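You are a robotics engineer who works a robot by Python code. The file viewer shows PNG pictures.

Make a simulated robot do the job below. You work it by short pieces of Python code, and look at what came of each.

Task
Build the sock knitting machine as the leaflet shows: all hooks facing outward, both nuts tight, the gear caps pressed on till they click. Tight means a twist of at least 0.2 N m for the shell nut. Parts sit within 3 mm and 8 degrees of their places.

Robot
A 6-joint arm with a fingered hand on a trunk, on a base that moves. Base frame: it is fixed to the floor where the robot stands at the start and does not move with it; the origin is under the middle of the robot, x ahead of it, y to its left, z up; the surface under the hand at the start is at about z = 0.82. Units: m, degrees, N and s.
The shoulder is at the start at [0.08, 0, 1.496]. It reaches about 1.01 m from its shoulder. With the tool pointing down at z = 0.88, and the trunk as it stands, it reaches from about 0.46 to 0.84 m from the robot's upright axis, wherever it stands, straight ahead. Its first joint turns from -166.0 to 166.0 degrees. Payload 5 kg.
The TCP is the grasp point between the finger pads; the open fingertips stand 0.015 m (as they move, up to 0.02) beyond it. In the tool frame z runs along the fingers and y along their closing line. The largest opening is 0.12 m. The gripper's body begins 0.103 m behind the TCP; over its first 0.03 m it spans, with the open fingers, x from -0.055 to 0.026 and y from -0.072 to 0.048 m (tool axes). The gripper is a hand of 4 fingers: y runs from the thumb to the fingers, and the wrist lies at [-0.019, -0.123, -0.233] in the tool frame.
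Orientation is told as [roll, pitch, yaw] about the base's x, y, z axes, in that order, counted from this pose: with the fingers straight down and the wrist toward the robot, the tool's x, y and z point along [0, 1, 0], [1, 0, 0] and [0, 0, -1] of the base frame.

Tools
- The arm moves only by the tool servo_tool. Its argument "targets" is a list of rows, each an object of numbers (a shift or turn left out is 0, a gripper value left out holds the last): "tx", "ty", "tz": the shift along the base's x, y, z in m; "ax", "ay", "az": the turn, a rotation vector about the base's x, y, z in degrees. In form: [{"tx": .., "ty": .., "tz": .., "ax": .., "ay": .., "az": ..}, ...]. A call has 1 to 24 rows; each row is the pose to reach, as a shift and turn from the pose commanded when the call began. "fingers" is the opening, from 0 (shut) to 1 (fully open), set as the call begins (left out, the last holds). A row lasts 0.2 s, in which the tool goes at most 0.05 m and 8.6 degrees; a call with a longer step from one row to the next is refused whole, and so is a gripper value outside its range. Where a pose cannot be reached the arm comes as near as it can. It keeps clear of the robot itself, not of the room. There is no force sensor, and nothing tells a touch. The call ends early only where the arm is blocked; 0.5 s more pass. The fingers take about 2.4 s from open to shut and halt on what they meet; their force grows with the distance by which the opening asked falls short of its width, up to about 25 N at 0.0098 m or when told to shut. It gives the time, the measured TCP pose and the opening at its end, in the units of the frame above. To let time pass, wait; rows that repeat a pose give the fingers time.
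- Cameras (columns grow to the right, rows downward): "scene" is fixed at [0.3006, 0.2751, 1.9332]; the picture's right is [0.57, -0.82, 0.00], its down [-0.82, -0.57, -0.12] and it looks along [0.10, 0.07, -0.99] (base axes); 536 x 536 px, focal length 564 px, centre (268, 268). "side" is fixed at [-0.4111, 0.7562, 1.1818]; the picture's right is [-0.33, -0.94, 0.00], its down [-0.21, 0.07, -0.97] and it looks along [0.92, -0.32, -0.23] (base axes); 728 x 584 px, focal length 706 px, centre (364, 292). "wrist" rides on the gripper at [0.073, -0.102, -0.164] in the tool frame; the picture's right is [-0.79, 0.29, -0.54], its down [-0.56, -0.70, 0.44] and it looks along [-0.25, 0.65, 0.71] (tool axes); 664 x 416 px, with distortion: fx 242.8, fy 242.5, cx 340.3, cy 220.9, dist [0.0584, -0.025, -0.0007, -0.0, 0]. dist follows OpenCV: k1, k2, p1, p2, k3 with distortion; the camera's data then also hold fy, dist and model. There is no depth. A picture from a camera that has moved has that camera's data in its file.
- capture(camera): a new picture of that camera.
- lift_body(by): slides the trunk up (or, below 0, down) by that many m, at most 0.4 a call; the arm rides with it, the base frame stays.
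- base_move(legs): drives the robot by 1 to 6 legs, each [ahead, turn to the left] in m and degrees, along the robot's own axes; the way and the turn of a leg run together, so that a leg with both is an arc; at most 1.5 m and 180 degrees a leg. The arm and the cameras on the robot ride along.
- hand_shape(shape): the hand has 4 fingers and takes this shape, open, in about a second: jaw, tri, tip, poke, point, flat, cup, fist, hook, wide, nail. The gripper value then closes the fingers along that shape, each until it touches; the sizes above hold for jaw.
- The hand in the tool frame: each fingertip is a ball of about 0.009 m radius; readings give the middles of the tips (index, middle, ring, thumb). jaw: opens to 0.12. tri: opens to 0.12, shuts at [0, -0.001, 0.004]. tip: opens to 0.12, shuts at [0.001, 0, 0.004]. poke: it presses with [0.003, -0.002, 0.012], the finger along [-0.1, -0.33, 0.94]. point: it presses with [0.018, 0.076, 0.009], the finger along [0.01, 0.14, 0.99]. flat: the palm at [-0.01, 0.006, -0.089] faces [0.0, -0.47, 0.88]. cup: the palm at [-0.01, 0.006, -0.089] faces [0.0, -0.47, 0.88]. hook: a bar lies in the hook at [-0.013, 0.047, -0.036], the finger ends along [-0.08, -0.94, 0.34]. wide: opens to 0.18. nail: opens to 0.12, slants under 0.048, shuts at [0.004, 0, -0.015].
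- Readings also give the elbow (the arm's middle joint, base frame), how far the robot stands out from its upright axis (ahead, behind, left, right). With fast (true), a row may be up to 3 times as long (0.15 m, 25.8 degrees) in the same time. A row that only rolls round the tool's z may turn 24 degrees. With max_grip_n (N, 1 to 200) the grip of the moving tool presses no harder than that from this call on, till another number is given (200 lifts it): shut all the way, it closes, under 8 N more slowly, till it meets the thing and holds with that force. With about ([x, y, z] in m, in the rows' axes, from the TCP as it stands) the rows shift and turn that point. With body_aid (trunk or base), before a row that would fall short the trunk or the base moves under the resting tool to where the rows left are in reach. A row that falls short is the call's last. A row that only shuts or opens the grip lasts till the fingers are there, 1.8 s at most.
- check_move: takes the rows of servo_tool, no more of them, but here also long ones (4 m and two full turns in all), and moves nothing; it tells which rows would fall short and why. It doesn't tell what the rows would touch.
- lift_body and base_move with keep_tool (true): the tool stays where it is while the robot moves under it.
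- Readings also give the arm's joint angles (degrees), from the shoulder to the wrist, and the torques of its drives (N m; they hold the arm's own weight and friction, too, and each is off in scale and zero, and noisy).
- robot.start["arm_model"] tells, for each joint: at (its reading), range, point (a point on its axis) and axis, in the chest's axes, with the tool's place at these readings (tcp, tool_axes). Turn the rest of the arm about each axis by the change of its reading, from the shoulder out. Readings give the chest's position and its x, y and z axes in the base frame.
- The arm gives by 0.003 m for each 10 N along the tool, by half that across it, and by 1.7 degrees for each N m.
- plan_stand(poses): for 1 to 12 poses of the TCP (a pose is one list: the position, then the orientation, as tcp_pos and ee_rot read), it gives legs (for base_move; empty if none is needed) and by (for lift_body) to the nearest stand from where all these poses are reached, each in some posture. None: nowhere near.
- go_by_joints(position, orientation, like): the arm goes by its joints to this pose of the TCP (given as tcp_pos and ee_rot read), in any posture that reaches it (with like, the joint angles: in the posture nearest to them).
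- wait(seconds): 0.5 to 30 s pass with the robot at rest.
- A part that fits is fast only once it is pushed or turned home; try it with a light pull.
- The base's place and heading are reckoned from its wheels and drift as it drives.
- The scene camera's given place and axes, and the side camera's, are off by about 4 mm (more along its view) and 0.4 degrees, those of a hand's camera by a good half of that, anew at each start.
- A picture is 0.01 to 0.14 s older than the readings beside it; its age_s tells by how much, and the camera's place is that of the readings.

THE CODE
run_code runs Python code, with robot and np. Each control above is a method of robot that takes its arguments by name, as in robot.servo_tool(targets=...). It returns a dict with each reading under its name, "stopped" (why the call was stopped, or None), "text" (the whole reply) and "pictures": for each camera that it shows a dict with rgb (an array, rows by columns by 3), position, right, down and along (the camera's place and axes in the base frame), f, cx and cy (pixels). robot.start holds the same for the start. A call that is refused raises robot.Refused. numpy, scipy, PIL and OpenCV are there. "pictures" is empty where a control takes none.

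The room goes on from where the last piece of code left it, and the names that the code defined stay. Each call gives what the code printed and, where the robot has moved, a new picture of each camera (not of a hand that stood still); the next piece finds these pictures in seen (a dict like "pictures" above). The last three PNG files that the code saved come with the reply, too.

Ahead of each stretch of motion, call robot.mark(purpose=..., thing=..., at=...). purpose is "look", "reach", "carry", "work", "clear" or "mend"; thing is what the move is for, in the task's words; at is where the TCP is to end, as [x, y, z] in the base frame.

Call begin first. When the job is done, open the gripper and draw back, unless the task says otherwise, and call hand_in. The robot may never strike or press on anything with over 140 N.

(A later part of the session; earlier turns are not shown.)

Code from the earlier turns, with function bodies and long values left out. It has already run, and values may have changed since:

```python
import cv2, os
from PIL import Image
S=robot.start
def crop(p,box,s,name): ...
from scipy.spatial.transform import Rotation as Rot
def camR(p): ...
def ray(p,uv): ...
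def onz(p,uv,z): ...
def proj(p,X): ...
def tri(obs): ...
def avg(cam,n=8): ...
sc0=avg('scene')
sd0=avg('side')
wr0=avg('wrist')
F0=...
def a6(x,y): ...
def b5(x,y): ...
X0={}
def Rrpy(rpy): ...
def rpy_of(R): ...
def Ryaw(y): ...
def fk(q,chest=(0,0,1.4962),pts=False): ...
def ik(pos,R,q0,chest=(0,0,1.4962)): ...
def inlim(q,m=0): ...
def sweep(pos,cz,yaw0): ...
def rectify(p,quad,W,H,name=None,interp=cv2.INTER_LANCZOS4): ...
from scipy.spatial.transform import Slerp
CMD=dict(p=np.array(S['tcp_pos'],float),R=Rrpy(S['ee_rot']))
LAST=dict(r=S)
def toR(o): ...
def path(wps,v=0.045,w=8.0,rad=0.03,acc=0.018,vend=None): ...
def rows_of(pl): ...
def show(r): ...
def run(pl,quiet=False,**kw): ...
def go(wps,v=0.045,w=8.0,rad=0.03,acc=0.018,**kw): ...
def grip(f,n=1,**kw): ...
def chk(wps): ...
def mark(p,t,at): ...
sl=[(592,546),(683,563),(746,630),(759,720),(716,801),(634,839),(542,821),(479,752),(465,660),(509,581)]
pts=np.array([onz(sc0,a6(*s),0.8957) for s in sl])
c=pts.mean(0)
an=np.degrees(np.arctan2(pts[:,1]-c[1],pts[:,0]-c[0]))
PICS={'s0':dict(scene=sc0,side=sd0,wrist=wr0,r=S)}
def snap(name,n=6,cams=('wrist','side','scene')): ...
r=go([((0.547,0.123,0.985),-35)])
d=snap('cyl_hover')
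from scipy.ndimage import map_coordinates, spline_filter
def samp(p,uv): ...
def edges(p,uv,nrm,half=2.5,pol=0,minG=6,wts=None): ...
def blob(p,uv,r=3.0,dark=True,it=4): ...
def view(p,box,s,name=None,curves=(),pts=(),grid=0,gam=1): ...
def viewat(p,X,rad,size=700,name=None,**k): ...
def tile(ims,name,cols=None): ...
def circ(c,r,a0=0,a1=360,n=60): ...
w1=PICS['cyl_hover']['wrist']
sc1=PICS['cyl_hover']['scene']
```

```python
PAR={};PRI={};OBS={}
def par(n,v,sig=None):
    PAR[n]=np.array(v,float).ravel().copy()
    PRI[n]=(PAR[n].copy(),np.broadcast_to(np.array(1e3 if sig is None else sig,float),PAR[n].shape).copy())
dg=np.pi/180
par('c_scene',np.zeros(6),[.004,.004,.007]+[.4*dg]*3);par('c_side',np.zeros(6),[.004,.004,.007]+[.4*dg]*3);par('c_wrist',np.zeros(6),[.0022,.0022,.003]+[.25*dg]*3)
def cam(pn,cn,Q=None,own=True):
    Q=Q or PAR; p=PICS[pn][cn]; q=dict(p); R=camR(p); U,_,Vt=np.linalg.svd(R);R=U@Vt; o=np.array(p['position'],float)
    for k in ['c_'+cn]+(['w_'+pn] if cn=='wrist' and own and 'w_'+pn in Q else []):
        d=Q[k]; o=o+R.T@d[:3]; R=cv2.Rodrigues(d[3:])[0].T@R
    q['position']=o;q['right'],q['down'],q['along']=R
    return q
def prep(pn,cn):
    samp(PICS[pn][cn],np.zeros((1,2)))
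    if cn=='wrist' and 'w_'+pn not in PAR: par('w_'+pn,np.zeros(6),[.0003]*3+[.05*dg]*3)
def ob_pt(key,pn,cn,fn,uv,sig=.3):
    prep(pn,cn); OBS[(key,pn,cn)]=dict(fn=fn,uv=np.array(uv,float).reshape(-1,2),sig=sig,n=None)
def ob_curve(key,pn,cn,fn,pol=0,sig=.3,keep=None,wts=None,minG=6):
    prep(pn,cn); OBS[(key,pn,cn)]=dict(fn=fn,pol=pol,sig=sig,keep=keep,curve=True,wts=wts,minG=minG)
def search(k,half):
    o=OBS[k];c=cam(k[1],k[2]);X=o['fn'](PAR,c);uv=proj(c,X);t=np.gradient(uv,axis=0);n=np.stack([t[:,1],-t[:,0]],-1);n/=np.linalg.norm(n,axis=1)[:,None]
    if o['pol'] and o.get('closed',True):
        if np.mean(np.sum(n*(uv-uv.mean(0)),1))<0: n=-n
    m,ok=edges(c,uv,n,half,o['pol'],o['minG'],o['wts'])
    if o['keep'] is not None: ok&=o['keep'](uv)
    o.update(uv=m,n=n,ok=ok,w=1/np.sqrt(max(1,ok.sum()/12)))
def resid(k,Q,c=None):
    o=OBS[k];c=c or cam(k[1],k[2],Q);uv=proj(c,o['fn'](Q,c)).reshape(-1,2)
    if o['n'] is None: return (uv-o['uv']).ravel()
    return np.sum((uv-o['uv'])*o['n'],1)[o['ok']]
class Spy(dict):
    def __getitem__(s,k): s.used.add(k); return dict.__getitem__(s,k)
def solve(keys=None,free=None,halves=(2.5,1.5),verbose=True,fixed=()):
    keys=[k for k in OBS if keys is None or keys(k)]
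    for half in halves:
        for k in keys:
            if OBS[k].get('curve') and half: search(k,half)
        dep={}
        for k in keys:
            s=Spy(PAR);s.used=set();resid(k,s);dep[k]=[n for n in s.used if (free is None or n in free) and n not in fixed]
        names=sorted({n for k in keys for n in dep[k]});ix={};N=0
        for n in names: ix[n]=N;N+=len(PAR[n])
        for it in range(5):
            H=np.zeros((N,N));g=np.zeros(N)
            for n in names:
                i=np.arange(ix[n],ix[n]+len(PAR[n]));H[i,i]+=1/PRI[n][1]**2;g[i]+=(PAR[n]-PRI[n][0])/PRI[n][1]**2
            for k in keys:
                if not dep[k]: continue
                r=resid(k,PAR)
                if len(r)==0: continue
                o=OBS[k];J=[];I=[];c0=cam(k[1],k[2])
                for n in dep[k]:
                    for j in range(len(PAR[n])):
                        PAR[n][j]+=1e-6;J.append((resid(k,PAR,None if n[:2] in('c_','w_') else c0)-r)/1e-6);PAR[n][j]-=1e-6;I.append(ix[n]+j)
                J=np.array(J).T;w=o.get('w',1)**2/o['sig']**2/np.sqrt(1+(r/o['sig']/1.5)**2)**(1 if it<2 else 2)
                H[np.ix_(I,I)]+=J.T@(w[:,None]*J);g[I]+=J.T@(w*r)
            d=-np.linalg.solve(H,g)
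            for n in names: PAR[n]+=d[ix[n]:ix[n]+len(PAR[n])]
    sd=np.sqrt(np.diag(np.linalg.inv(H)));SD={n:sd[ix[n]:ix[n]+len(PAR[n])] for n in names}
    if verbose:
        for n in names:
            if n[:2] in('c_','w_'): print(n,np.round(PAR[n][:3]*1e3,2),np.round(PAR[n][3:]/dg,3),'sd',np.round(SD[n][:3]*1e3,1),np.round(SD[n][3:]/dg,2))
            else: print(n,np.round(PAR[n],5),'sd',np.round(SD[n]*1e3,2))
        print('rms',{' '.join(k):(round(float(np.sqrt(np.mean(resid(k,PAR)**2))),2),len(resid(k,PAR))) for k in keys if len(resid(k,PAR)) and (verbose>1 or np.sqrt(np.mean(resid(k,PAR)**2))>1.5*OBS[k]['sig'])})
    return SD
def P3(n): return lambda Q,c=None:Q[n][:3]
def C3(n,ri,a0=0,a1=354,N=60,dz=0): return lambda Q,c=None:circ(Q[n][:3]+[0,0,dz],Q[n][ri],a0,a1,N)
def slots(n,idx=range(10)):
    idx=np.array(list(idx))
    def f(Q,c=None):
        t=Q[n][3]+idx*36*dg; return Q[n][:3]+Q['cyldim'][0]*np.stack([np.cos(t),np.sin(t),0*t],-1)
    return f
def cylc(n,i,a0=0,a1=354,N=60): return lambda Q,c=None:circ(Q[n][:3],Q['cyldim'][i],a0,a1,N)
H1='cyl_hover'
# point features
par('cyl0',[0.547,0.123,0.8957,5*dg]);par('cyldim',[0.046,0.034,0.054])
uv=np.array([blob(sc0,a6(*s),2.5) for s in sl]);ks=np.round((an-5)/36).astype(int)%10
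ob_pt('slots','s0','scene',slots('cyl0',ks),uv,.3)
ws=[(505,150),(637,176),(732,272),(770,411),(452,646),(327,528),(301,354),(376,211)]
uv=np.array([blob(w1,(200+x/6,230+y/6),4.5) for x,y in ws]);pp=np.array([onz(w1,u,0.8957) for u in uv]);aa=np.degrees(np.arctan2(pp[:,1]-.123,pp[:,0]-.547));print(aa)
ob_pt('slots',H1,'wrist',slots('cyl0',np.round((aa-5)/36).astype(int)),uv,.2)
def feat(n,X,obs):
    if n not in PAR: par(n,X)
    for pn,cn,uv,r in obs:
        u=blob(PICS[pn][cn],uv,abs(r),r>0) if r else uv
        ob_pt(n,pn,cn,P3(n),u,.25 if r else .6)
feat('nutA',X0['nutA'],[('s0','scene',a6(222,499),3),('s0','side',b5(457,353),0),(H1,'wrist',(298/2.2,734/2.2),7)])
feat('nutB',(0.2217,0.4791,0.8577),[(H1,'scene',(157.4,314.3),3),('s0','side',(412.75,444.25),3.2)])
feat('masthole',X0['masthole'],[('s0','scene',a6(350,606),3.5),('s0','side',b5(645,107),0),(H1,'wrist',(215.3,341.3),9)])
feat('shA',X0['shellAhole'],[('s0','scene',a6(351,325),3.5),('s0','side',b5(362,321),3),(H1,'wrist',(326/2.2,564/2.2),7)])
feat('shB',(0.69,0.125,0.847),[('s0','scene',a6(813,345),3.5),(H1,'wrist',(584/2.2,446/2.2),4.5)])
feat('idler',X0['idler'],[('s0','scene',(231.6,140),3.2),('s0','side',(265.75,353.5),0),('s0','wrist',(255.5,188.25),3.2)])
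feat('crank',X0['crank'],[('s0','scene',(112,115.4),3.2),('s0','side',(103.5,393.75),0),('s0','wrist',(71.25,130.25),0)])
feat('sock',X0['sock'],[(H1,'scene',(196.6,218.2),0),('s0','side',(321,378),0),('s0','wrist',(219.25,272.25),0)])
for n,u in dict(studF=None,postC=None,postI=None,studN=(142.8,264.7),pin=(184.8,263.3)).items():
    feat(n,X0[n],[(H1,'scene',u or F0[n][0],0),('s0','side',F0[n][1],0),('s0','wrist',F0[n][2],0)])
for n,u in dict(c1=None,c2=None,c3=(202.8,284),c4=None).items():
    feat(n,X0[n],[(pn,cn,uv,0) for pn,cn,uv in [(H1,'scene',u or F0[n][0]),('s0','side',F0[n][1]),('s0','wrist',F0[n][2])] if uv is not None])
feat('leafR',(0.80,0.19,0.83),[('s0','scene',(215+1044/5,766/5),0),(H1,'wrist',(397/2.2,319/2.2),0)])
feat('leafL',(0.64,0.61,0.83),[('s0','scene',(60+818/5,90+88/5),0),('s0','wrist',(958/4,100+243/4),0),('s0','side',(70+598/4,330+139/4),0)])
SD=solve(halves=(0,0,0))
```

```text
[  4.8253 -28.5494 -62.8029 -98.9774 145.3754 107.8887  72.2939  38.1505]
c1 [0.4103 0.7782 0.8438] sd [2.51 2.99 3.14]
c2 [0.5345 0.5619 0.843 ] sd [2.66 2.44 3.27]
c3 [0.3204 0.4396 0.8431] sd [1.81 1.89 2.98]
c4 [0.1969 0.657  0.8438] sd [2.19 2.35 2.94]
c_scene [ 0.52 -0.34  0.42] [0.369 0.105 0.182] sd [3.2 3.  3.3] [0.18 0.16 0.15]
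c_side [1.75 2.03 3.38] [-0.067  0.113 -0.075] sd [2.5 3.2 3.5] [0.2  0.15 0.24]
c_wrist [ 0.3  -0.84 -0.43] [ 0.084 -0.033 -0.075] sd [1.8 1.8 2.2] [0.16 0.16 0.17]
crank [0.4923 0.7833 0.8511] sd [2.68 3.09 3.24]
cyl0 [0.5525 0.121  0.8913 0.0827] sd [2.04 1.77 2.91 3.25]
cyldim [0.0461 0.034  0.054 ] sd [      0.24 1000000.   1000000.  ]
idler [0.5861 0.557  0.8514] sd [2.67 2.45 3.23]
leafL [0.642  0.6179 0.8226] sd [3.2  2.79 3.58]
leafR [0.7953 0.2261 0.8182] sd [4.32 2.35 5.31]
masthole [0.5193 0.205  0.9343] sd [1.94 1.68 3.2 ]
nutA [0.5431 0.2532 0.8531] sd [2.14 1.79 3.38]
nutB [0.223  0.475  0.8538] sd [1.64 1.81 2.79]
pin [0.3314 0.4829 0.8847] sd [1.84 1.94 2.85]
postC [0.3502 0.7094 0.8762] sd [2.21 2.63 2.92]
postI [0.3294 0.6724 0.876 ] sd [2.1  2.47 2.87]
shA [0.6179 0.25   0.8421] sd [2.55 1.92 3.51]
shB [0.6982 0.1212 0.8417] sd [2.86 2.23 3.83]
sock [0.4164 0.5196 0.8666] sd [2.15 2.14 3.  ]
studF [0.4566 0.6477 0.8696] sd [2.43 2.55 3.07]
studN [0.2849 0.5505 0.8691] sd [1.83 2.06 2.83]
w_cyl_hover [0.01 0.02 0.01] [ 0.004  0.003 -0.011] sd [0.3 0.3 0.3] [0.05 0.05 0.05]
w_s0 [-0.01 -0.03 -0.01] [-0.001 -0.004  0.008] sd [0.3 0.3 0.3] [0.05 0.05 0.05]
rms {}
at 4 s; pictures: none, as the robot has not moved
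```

```python
par('hub',[0.371,0.599,0.8595,0.0285,0.0325]);par('ring',[0.584,0.434,0.8375,0.0545,0.0625])
def tips(pn):
    r=PICS[pn]['r'];return np.array(r['tcp_pos'])+np.array(r['fingertips'])@Rrpy(r['ee_rot']).T
def ball(c,X,r=0.009):
    d=X-c['position'];d/=np.linalg.norm(d);a=np.cross(d,[0.01,0,1]);a/=np.linalg.norm(a);b=np.cross(d,a);t=np.linspace(0,2*np.pi,40)[:,None]
    return X+r*(np.cos(t)*a+np.sin(t)*b)
ob_curve('cyl_in','s0','scene',cylc('cyl0',1),pol=1);ob_curve('cyl_in',H1,'wrist',cylc('cyl0',1),pol=1,keep=lambda u:~((u[:,0]>305)&(u[:,1]>312)))
ob_curve('cyl_out','s0','scene',cylc('cyl0',2),pol=-1,minG=25);ob_curve('cyl_out',H1,'wrist',cylc('cyl0',2),pol=-1,minG=15,keep=lambda u:~((u[:,0]>290)&(u[:,1]>308)))
for pn,cn in[(H1,'scene'),('s0','wrist')]:
    ob_curve('hub_in',pn,cn,C3('hub',3),pol=1);ob_curve('hub_out',pn,cn,C3('hub',4),pol=-1)
    ob_curve('ring_in',pn,cn,C3('ring',3),pol=1);ob_curve('ring_out',pn,cn,C3('ring',4),pol=-1)
ob_pt('hubc','s0','side',P3('hub'),(267,404),.6);ob_pt('ringc','s0','side',P3('ring'),(344,353.75),.6)
SD=solve(halves=(2.5,1.5,1.2),verbose=0)
for n in('c_scene','c_side','c_wrist','cyl0','cyldim','hub','ring'):print(n,PAR[n],SD[n])
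cs=cam(H1,'side');cw=cam(H1,'wrist');c0=cam('s0','side')
cc=[cylc('cyl0',1,0,360)(PAR),cylc('cyl0',2,0,360)(PAR)]
tile([viewat(cs,PAR['cyl0'][:3]+[0,0,.03],.11,curves=cc+[ball(cs,t) for t in tips(H1)]),viewat(cw,PAR['cyl0'][:3]+[0,0,.03],.12,curves=cc+[ball(cw,t) for t in tips(H1)]),
      viewat(c0,np.array(S['tcp_pos']),.07,curves=[ball(c0,t) for t in tips('s0')]),viewat(c0,PAR['hub'][:3],.05,curves=[C3('hub',3)(PAR),C3('hub',4)(PAR)])],'a.png',2)
```

```text
c_scene [ 0.0007 -0.0003  0.0005  0.0064  0.0017  0.0028] [0.003  0.0029 0.0031 0.0029 0.0027 0.0025]
c_side [ 0.0017  0.0025  0.003  -0.0002  0.002  -0.002 ] [0.0025 0.0031 0.0034 0.0032 0.0026 0.004 ]
c_wrist [ 0.0005 -0.001  -0.0003  0.0011 -0.0015 -0.0014] [0.0018 0.0018 0.0022 0.0025 0.0025 0.0027]
cyl0 [0.5526 0.121  0.8911 0.0829] [0.002  0.0017 0.0028 0.0032]
cyldim [0.0461 0.0339 0.0544] [0.0002 0.0002 0.0003]
hub [0.371  0.5996 0.8596 0.0283 0.032 ] [0.002  0.0022 0.0029 0.0001 0.0002]
ring [0.5859 0.4339 0.8399 0.0547 0.0629] [0.0025 0.0021 0.0031 0.0003 0.0003]
at 4 s; pictures: a.png
```

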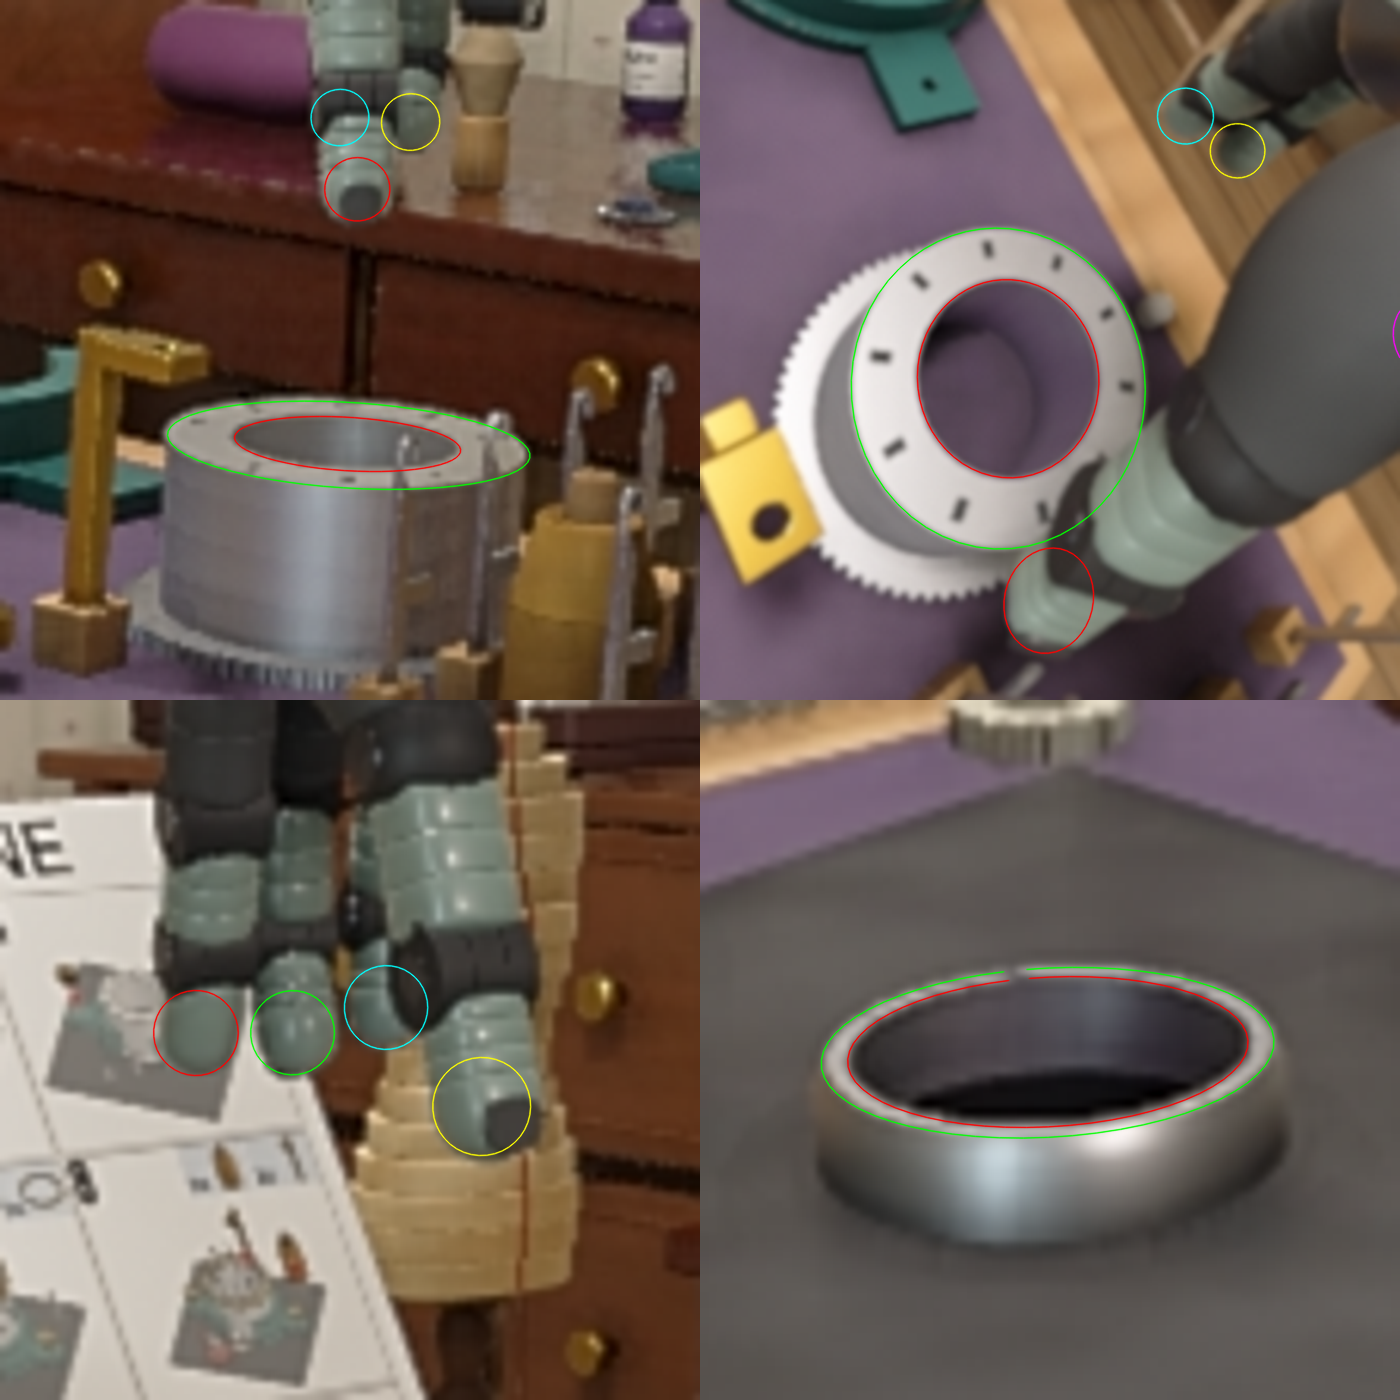

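```python
mark('reach','cylinder',(0.552,0.1213,0.878))
go([((0.552,0.1213,0.93),-35),((0.552,0.1213,0.877),-35,0.02)])
d=snap('cyl_pre',cams=('wrist',))
r=grip(0.6,max_grip_n=22);print(r['fingertips'])
d=snap('cyl_grip')
cs=cam('cyl_grip','side');cw=cam('cyl_grip','wrist')
tile([viewat(cs,PAR['cyl0'][:3]+[0,0,.02],.11,curves=cc+[ball(cs,t) for t in tips('cyl_grip')]),viewat(cw,PAR['cyl0'][:3],.09,curves=cc+[ball(cw,t) for t in tips('cyl_grip')])],'a.png')
```

```text
t 5.2 tcp [0.5514, 0.1198, 0.8781] [-0.3, 0.1, -35.0] err mm [-0.6 -1.5  1.1] deg [-0.19  0.25  0.  ] w 0.1185 stop None
   q [-26.0, 2.9, 0.0, 97.1, -32.2, -81.6, 60.5] tq [-0.31, 12.61, 1.18, 10.98, -1.29, 0.73, 0.26] chest [-0.0, 0.0004, 1.4962]
t 6.3 tcp [0.5515, 0.12, 0.8778] [-0.2, 0.0, -35.0] err mm [-0.5 -1.3  0.8] deg [-0.16  0.11 -0.  ] w 0.1033 stop None
   q [-26.1, 2.9, 0.0, 97.0, -32.3, -81.5, 60.7] tq [-1.02, 13.1, 0.78, 10.54, -1.1, 0.66, 0.26] chest [-0.0001, 0.0003, 1.4962]
[[0.0111, 0.0578, 0.0052], [-0.0123, 0.0576, 0.005], [-0.0332, -0.0095, -0.0677], [-0.0005, -0.0667, 0.0029]]
at 6 s; pictures: scene, wrist, side, a.png
```

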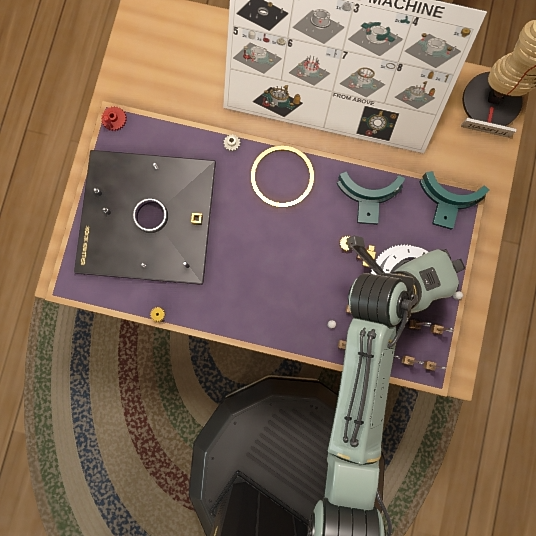

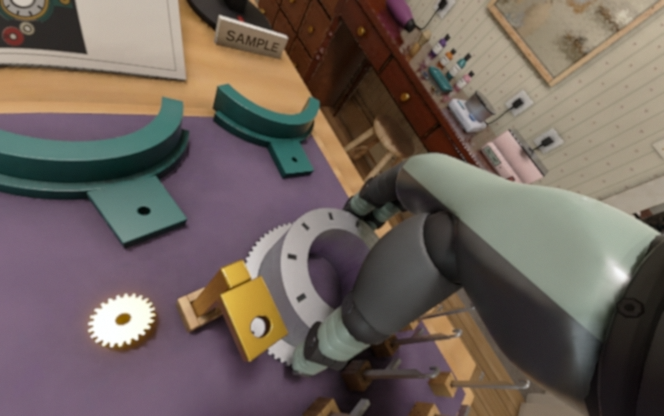

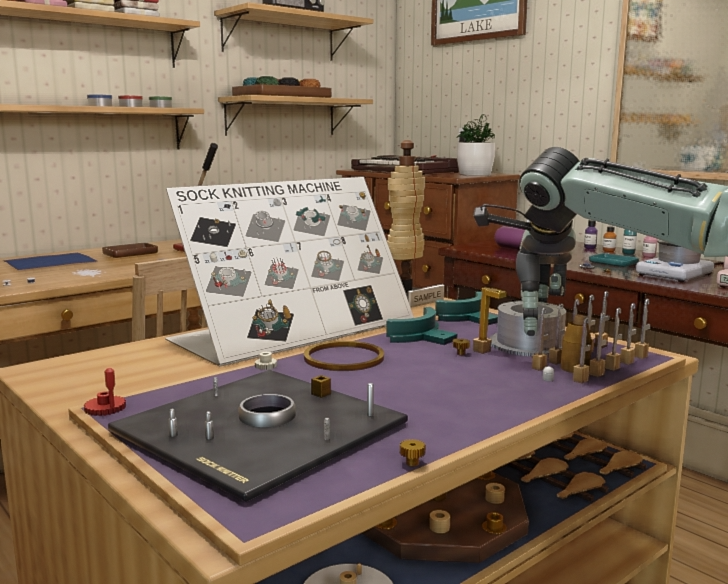

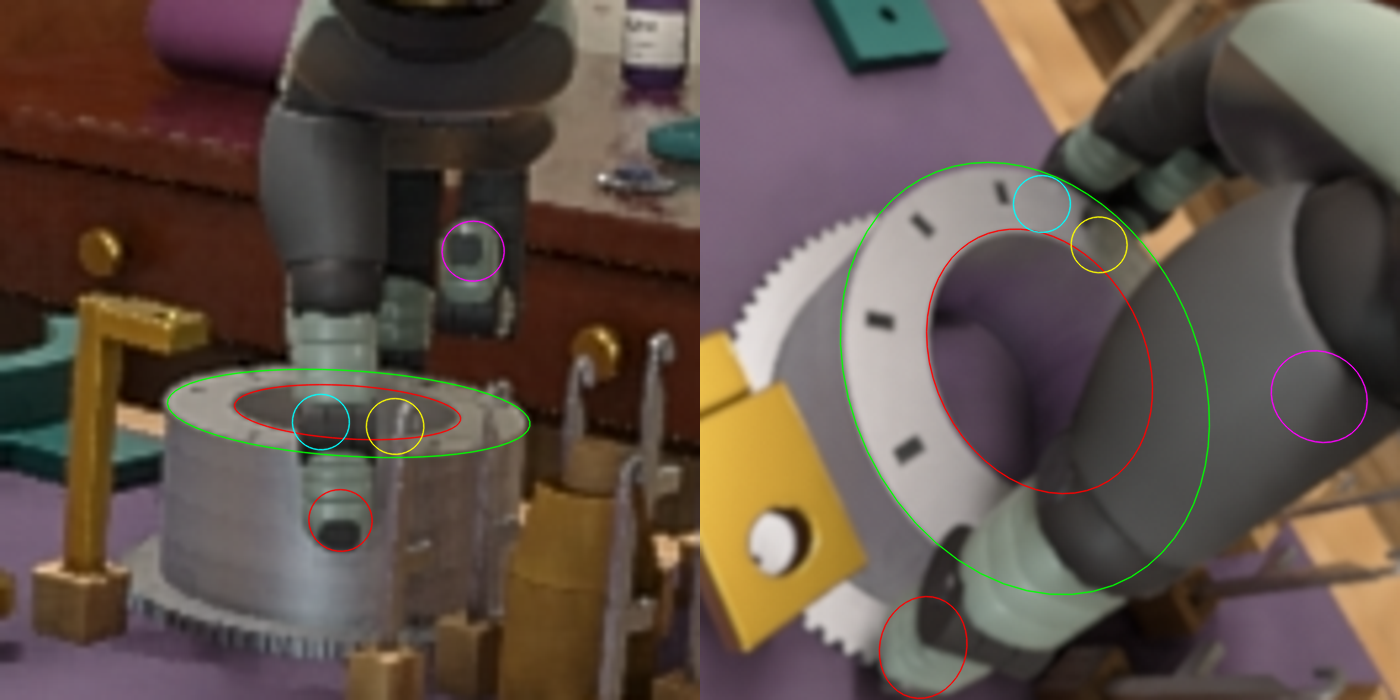

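```python
mark('carry','cylinder',(0.371,0.5996,0.89))
r=go([((0.552,0.1213,0.90),-35,0.012)]);print(r['fingertips'])
d=snap('cyl_lift')
dp=np.array(r['tcp_pos'])-PICS['cyl_grip']['r']['tcp_pos']
cs=cam('cyl_lift','side');cw=cam('cyl_lift','wrist');c2=[x+dp for x in cc]
tile([viewat(cs,PAR['cyl0'][:3]+[0,0,.02],.11,curves=c2),viewat(cw,PAR['cyl0'][:3]+dp,.09,curves=c2)],'a.png')
```

```text
t 7.4 tcp [0.5529, 0.1213, 0.9002] [-0.3, 0.0, -35.0] err mm [0.9 0.  0.2] deg [-0.25  0.17 -0.  ] w 0.1017 stop None
   q [-26.2, 3.2, 0.0, 100.5, -32.0, -84.7, 58.7] tq [-0.41, 17.46, 0.92, 13.8, -2.11, 1.38, 0.37] chest [0.0003, 0.0004, 1.4954]
[[0.012, 0.0563, 0.005], [-0.0116, 0.0554, 0.0057], [-0.0328, -0.0071, -0.0768], [-0.0005, -0.0667, 0.0029]]
at 7 s; pictures: scene, wrist, side, a.png
```

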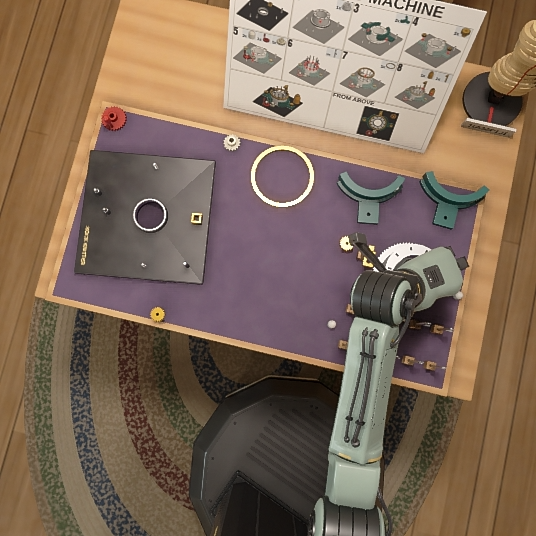

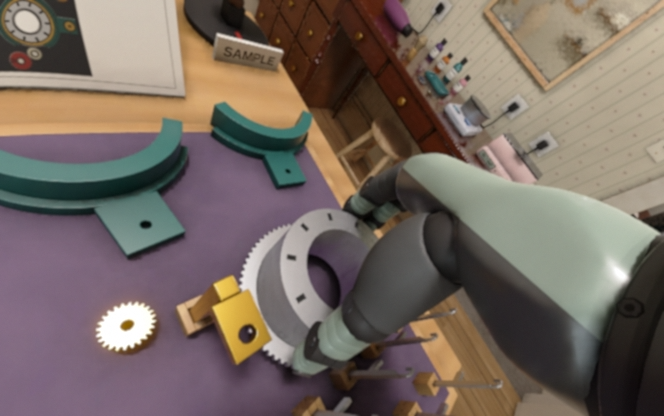

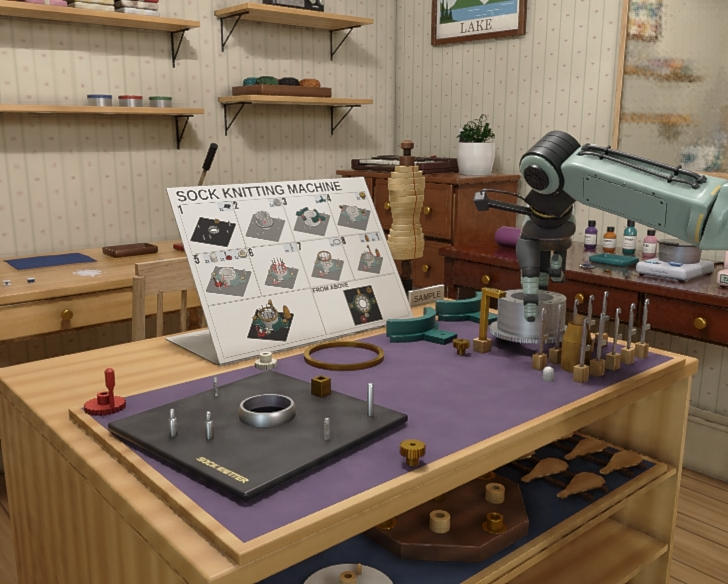

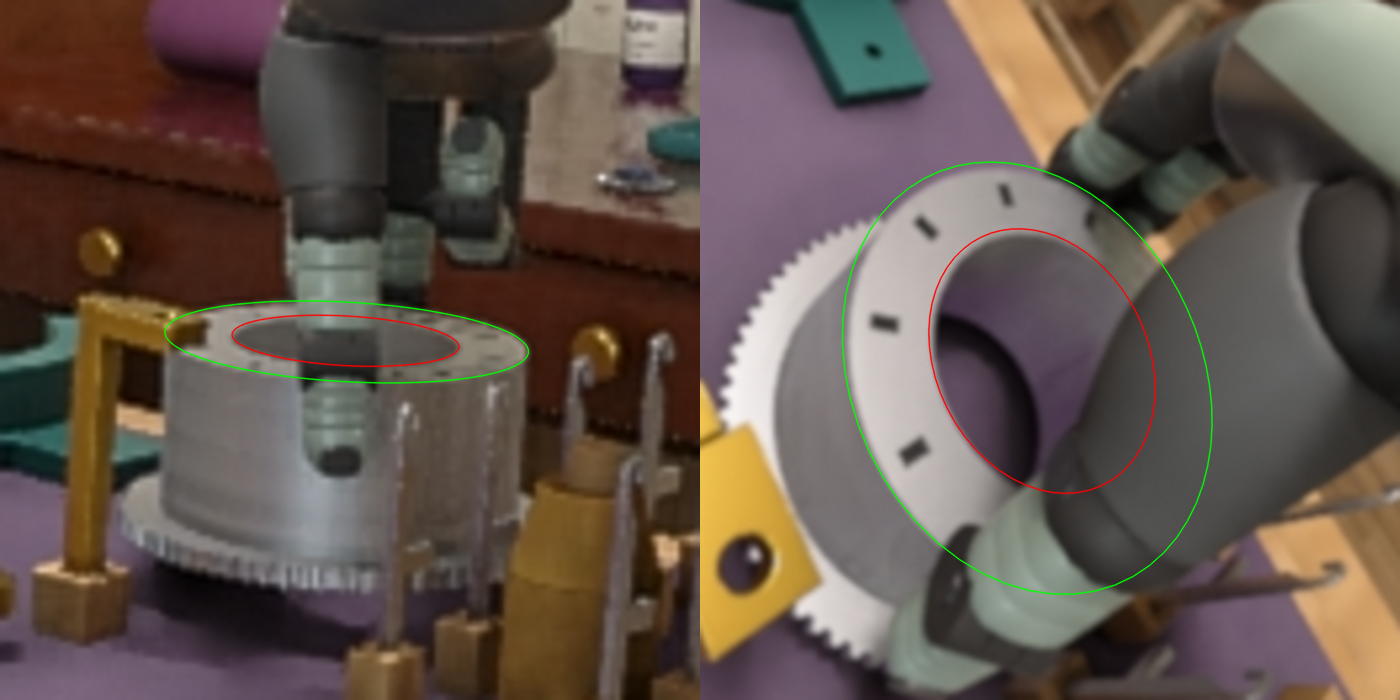

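```python
r=go([((0.552,0.1213,1.005),-35,0.03),((0.372,0.602,0.975),25.7,0.04),((0.372,0.602,0.916),25.7,0.02)],rad=0.02,acc=0.012);print(r['fingertips'])
d=snap('cyl_over')
cs=cam('cyl_over','side');cw=cam('cyl_over','wrist');ct=cam('cyl_over','scene')
Xc=np.array(r['tcp_pos'])+[0,0,0.013]
c2=[circ(Xc,.034),circ(Xc,.054),circ(Xc-[0,0,.061],.068),C3('hub',4)(PAR)]
tile([viewat(cs,Xc-[0,0,.03],.09,curves=c2,grid=10),viewat(cw,Xc-[0,0,.02],.09,curves=c2,grid=10),viewat(ct,Xc,.09,curves=c2,grid=10)],'a.png',2)
```

```text
t 12.7 tcp [0.3735, 0.6036, 0.9151] [0.0, -0.1, 25.6] err mm [ 1.5  1.6 -0.9] deg [ 0.04 -0.09 -0.1 ] w 0.1024 stop None
   q [-70.4, 27.4, 0.0, 68.7, -27.0, -70.0, 48.3] tq [-0.21, 29.07, 1.0, 15.2, -1.59, 1.66, 0.32] chest [0.0012, 0.0017, 1.4954]
[[0.0104, 0.057, 0.0053], [-0.0114, 0.0561, 0.0051], [-0.0335, -0.0051, -0.0774], [-0.0005, -0.0667, 0.0029]]
at 13 s; pictures: scene, wrist, side, a.png
```

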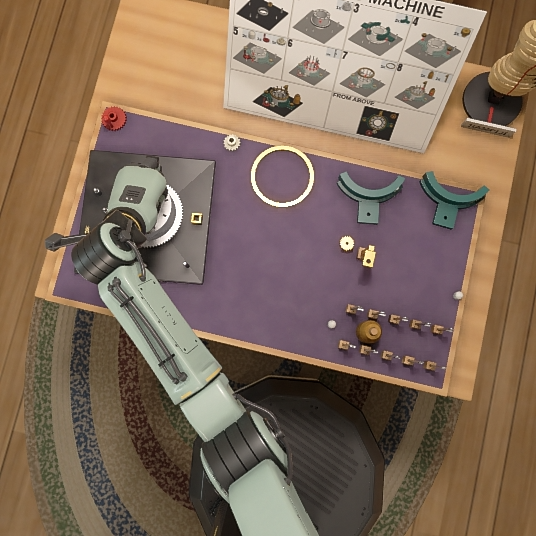

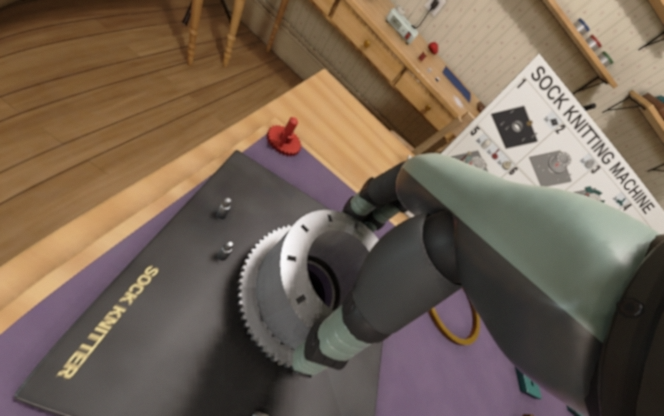

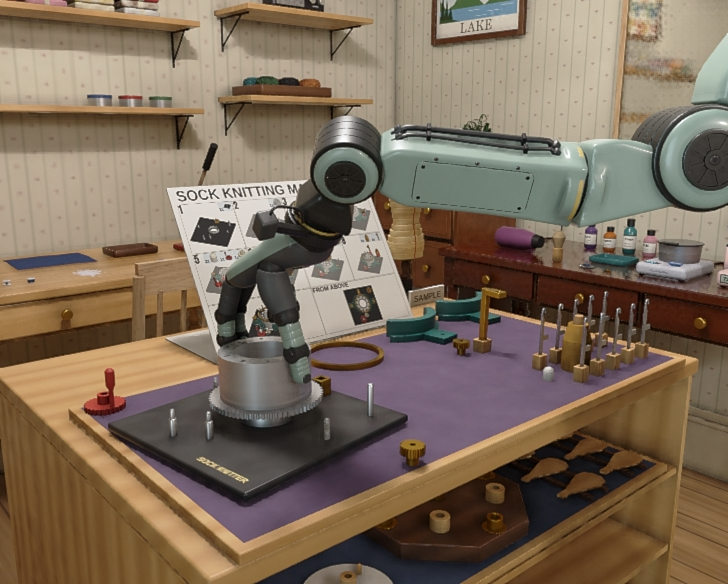

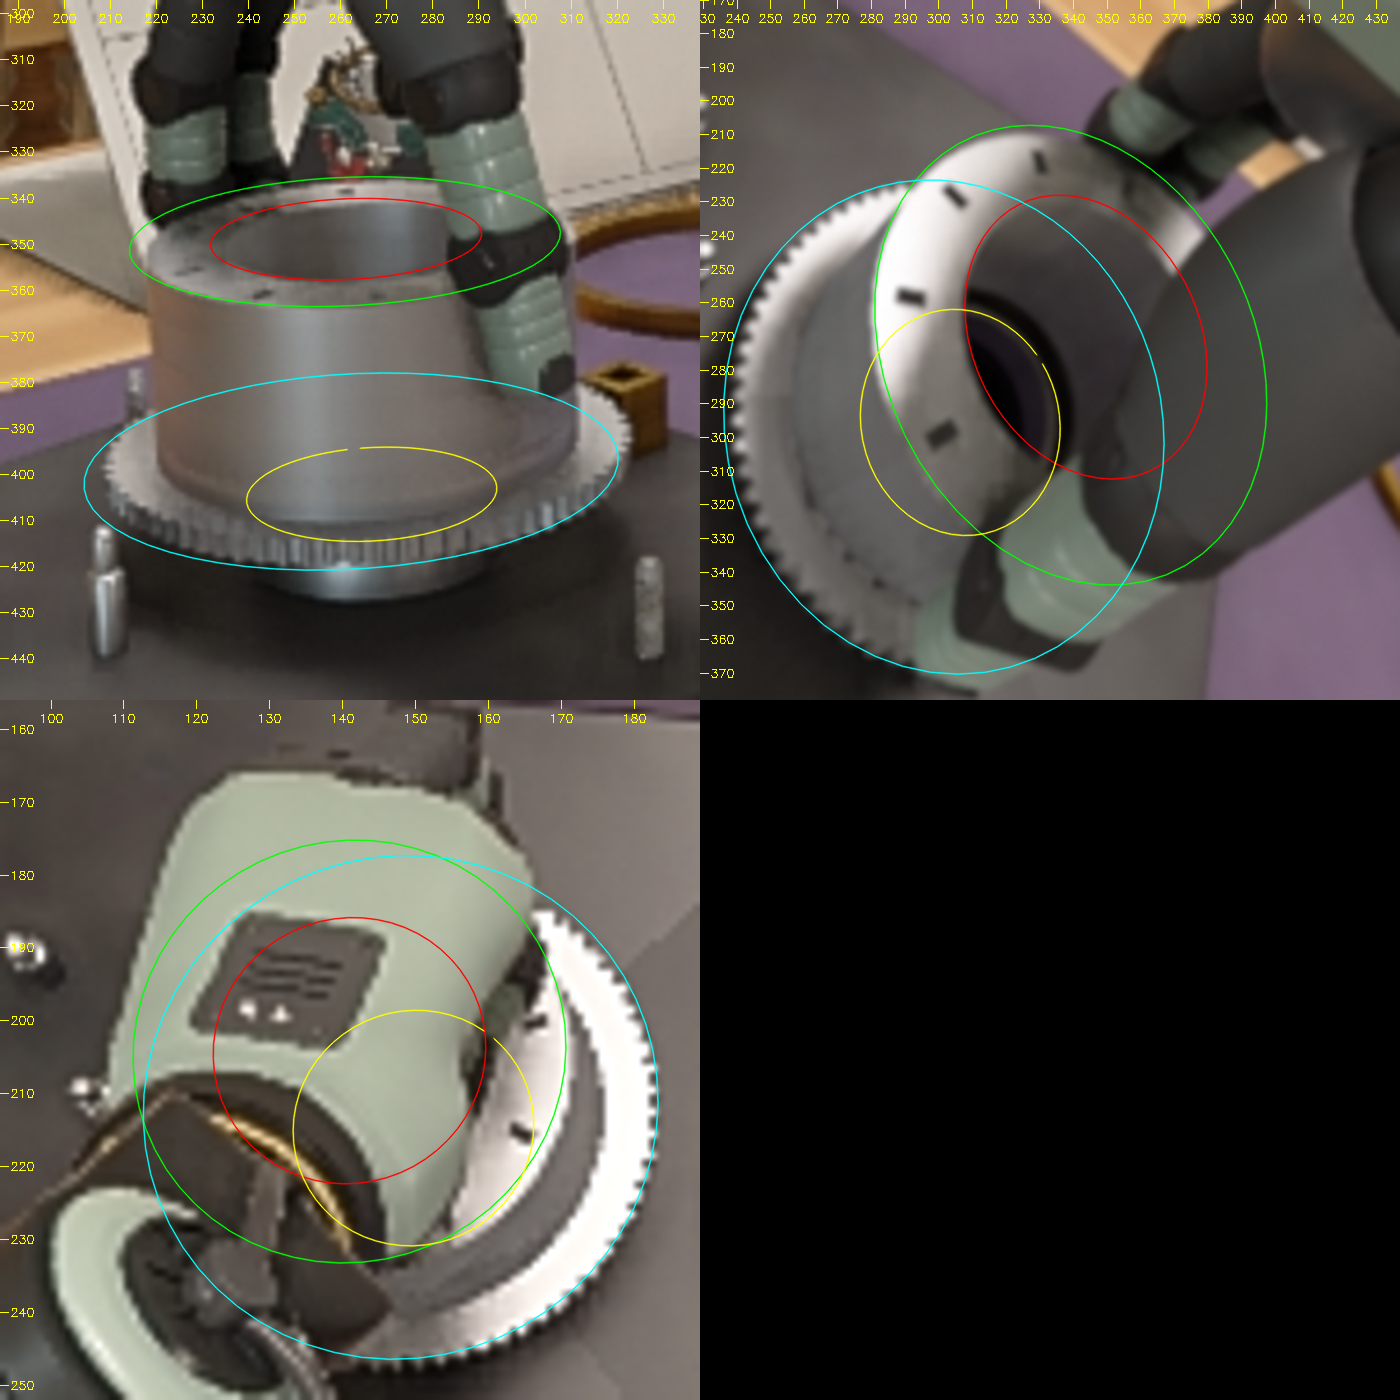

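```python
def auto(n,pn,r_m,cn='wrist',dark=True,sig=.25):
    prep(pn,cn);c=cam(pn,cn);X=PAR[n][:3];u=proj(c,X);r=max(2.5,r_m/np.dot(X-c['position'],c['along'])*c['f']+2)
    v=blob(c,u,r,dark);ob_pt(n,pn,cn,P3(n),v,sig);return np.round(v-u,2)
for pn in('cyl_pre','cyl_grip','cyl_lift'):
    print(pn,[auto(n,pn,r) for n,r in(('nutA',.0045),('shA',.0045),('shB',.004))])
def body(n):
    def T(Q,L):
        v=Q[n];R=cv2.Rodrigues(np.array([v[3],v[4],0.]))[0]@cv2.Rodrigues(np.array([0,0,v[5]]))[0]
        return np.asarray(L)@R.T+v[:3]
    return T
def bcirc(n,dim,ri,zi,a0=0,a1=354,N=60):
    T=body(n)
    def f(Q,c=None): return T(Q,circ([0,0,0 if zi is None else -Q[dim][zi]],Q[dim][ri],a0-Q[n][5]/dg,a1-Q[n][5]/dg,N))
    return f
def bslots(n,idx):
    T=body(n);t=np.array(list(idx))*36*dg
    return lambda Q,c=None:T(Q,Q['cyldim'][0]*np.stack([np.cos(t),np.sin(t),0*t],-1))
par('cyldim2',[0.0543,0.052,0.067,0.060],[.0003,.003,.003,.003])
cw=cam('cyl_over','wrist')
view(cw,(190,100,330,280),7,'b.png',grid=10,pts=[PAR[n] for n in('postC','postI','crank','c1')])
par('cylH',[0.3725,0.600,0.9275,0,0,29.4*dg],[1,1,1,.05,.05,.1])
def addslots(n,pn,cn,uvs,r,sig=.25):
    c=cam(pn,cn);al=proj(c,bslots(n,range(10))(PAR));idx=[int(np.argmin(np.linalg.norm(al-u,axis=1))) for u in uvs]
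    prep(pn,cn);ob_pt(n+'slots',pn,cn,bslots(n,idx),[blob(cam(pn,cn),u,r) for u in uvs],sig)
addslots('cylH','cyl_over','wrist',[(330,218),(305.3,228.3),(291.7,258.3),(301,299)],6)
addslots('cylH','cyl_over','scene',[(166.5,200.3),(164.5,215.5)],2.5,.35)
addslots('cylH','cyl_over','side',[(243,361),(261.3,338.7)],2.8,.4)
SD=solve(lambda k:k[0].startswith('cylH'),free=['cylH'],halves=(0,))
f=lambda *a:bcirc('cylH',*a)(PAR)
c2=[f('cyldim',1,None,0,360),f('cyldim',2,None,0,360),f('cyldim2',0,1,0,360),f('cyldim2',2,1,0,360),f('cyldim2',2,3,0,360)]
tile([viewat(cs,Xc-[0,0,.03],.09,curves=c2,grid=10),viewat(cw,Xc-[0,0,.02],.09,curves=c2,grid=10),viewat(ct,Xc,.09,curves=c2,grid=10)],'a.png',2)
```

```text
cyl_pre [array([0.9 , 2.75]), array([0.34, 1.83]), array([0.63, 0.27])]
cyl_grip [array([0.87, 3.02]), array([0.39, 1.9 ]), array([0.59, 0.44])]
cyl_lift [array([1.11, 1.03]), array([0.96, 0.41]), array([ 1.06, -0.17])]
cylH [ 0.372   0.6016  0.9282 -0.0398  0.0117  0.4989] sd [ 0.31  0.11  0.71 14.16  8.53  3.45]
rms {'cylHslots cyl_over scene': (0.58, 4), 'cylHslots cyl_over side': (2.03, 4)}
at 13 s; pictures: b.png, a.png
```

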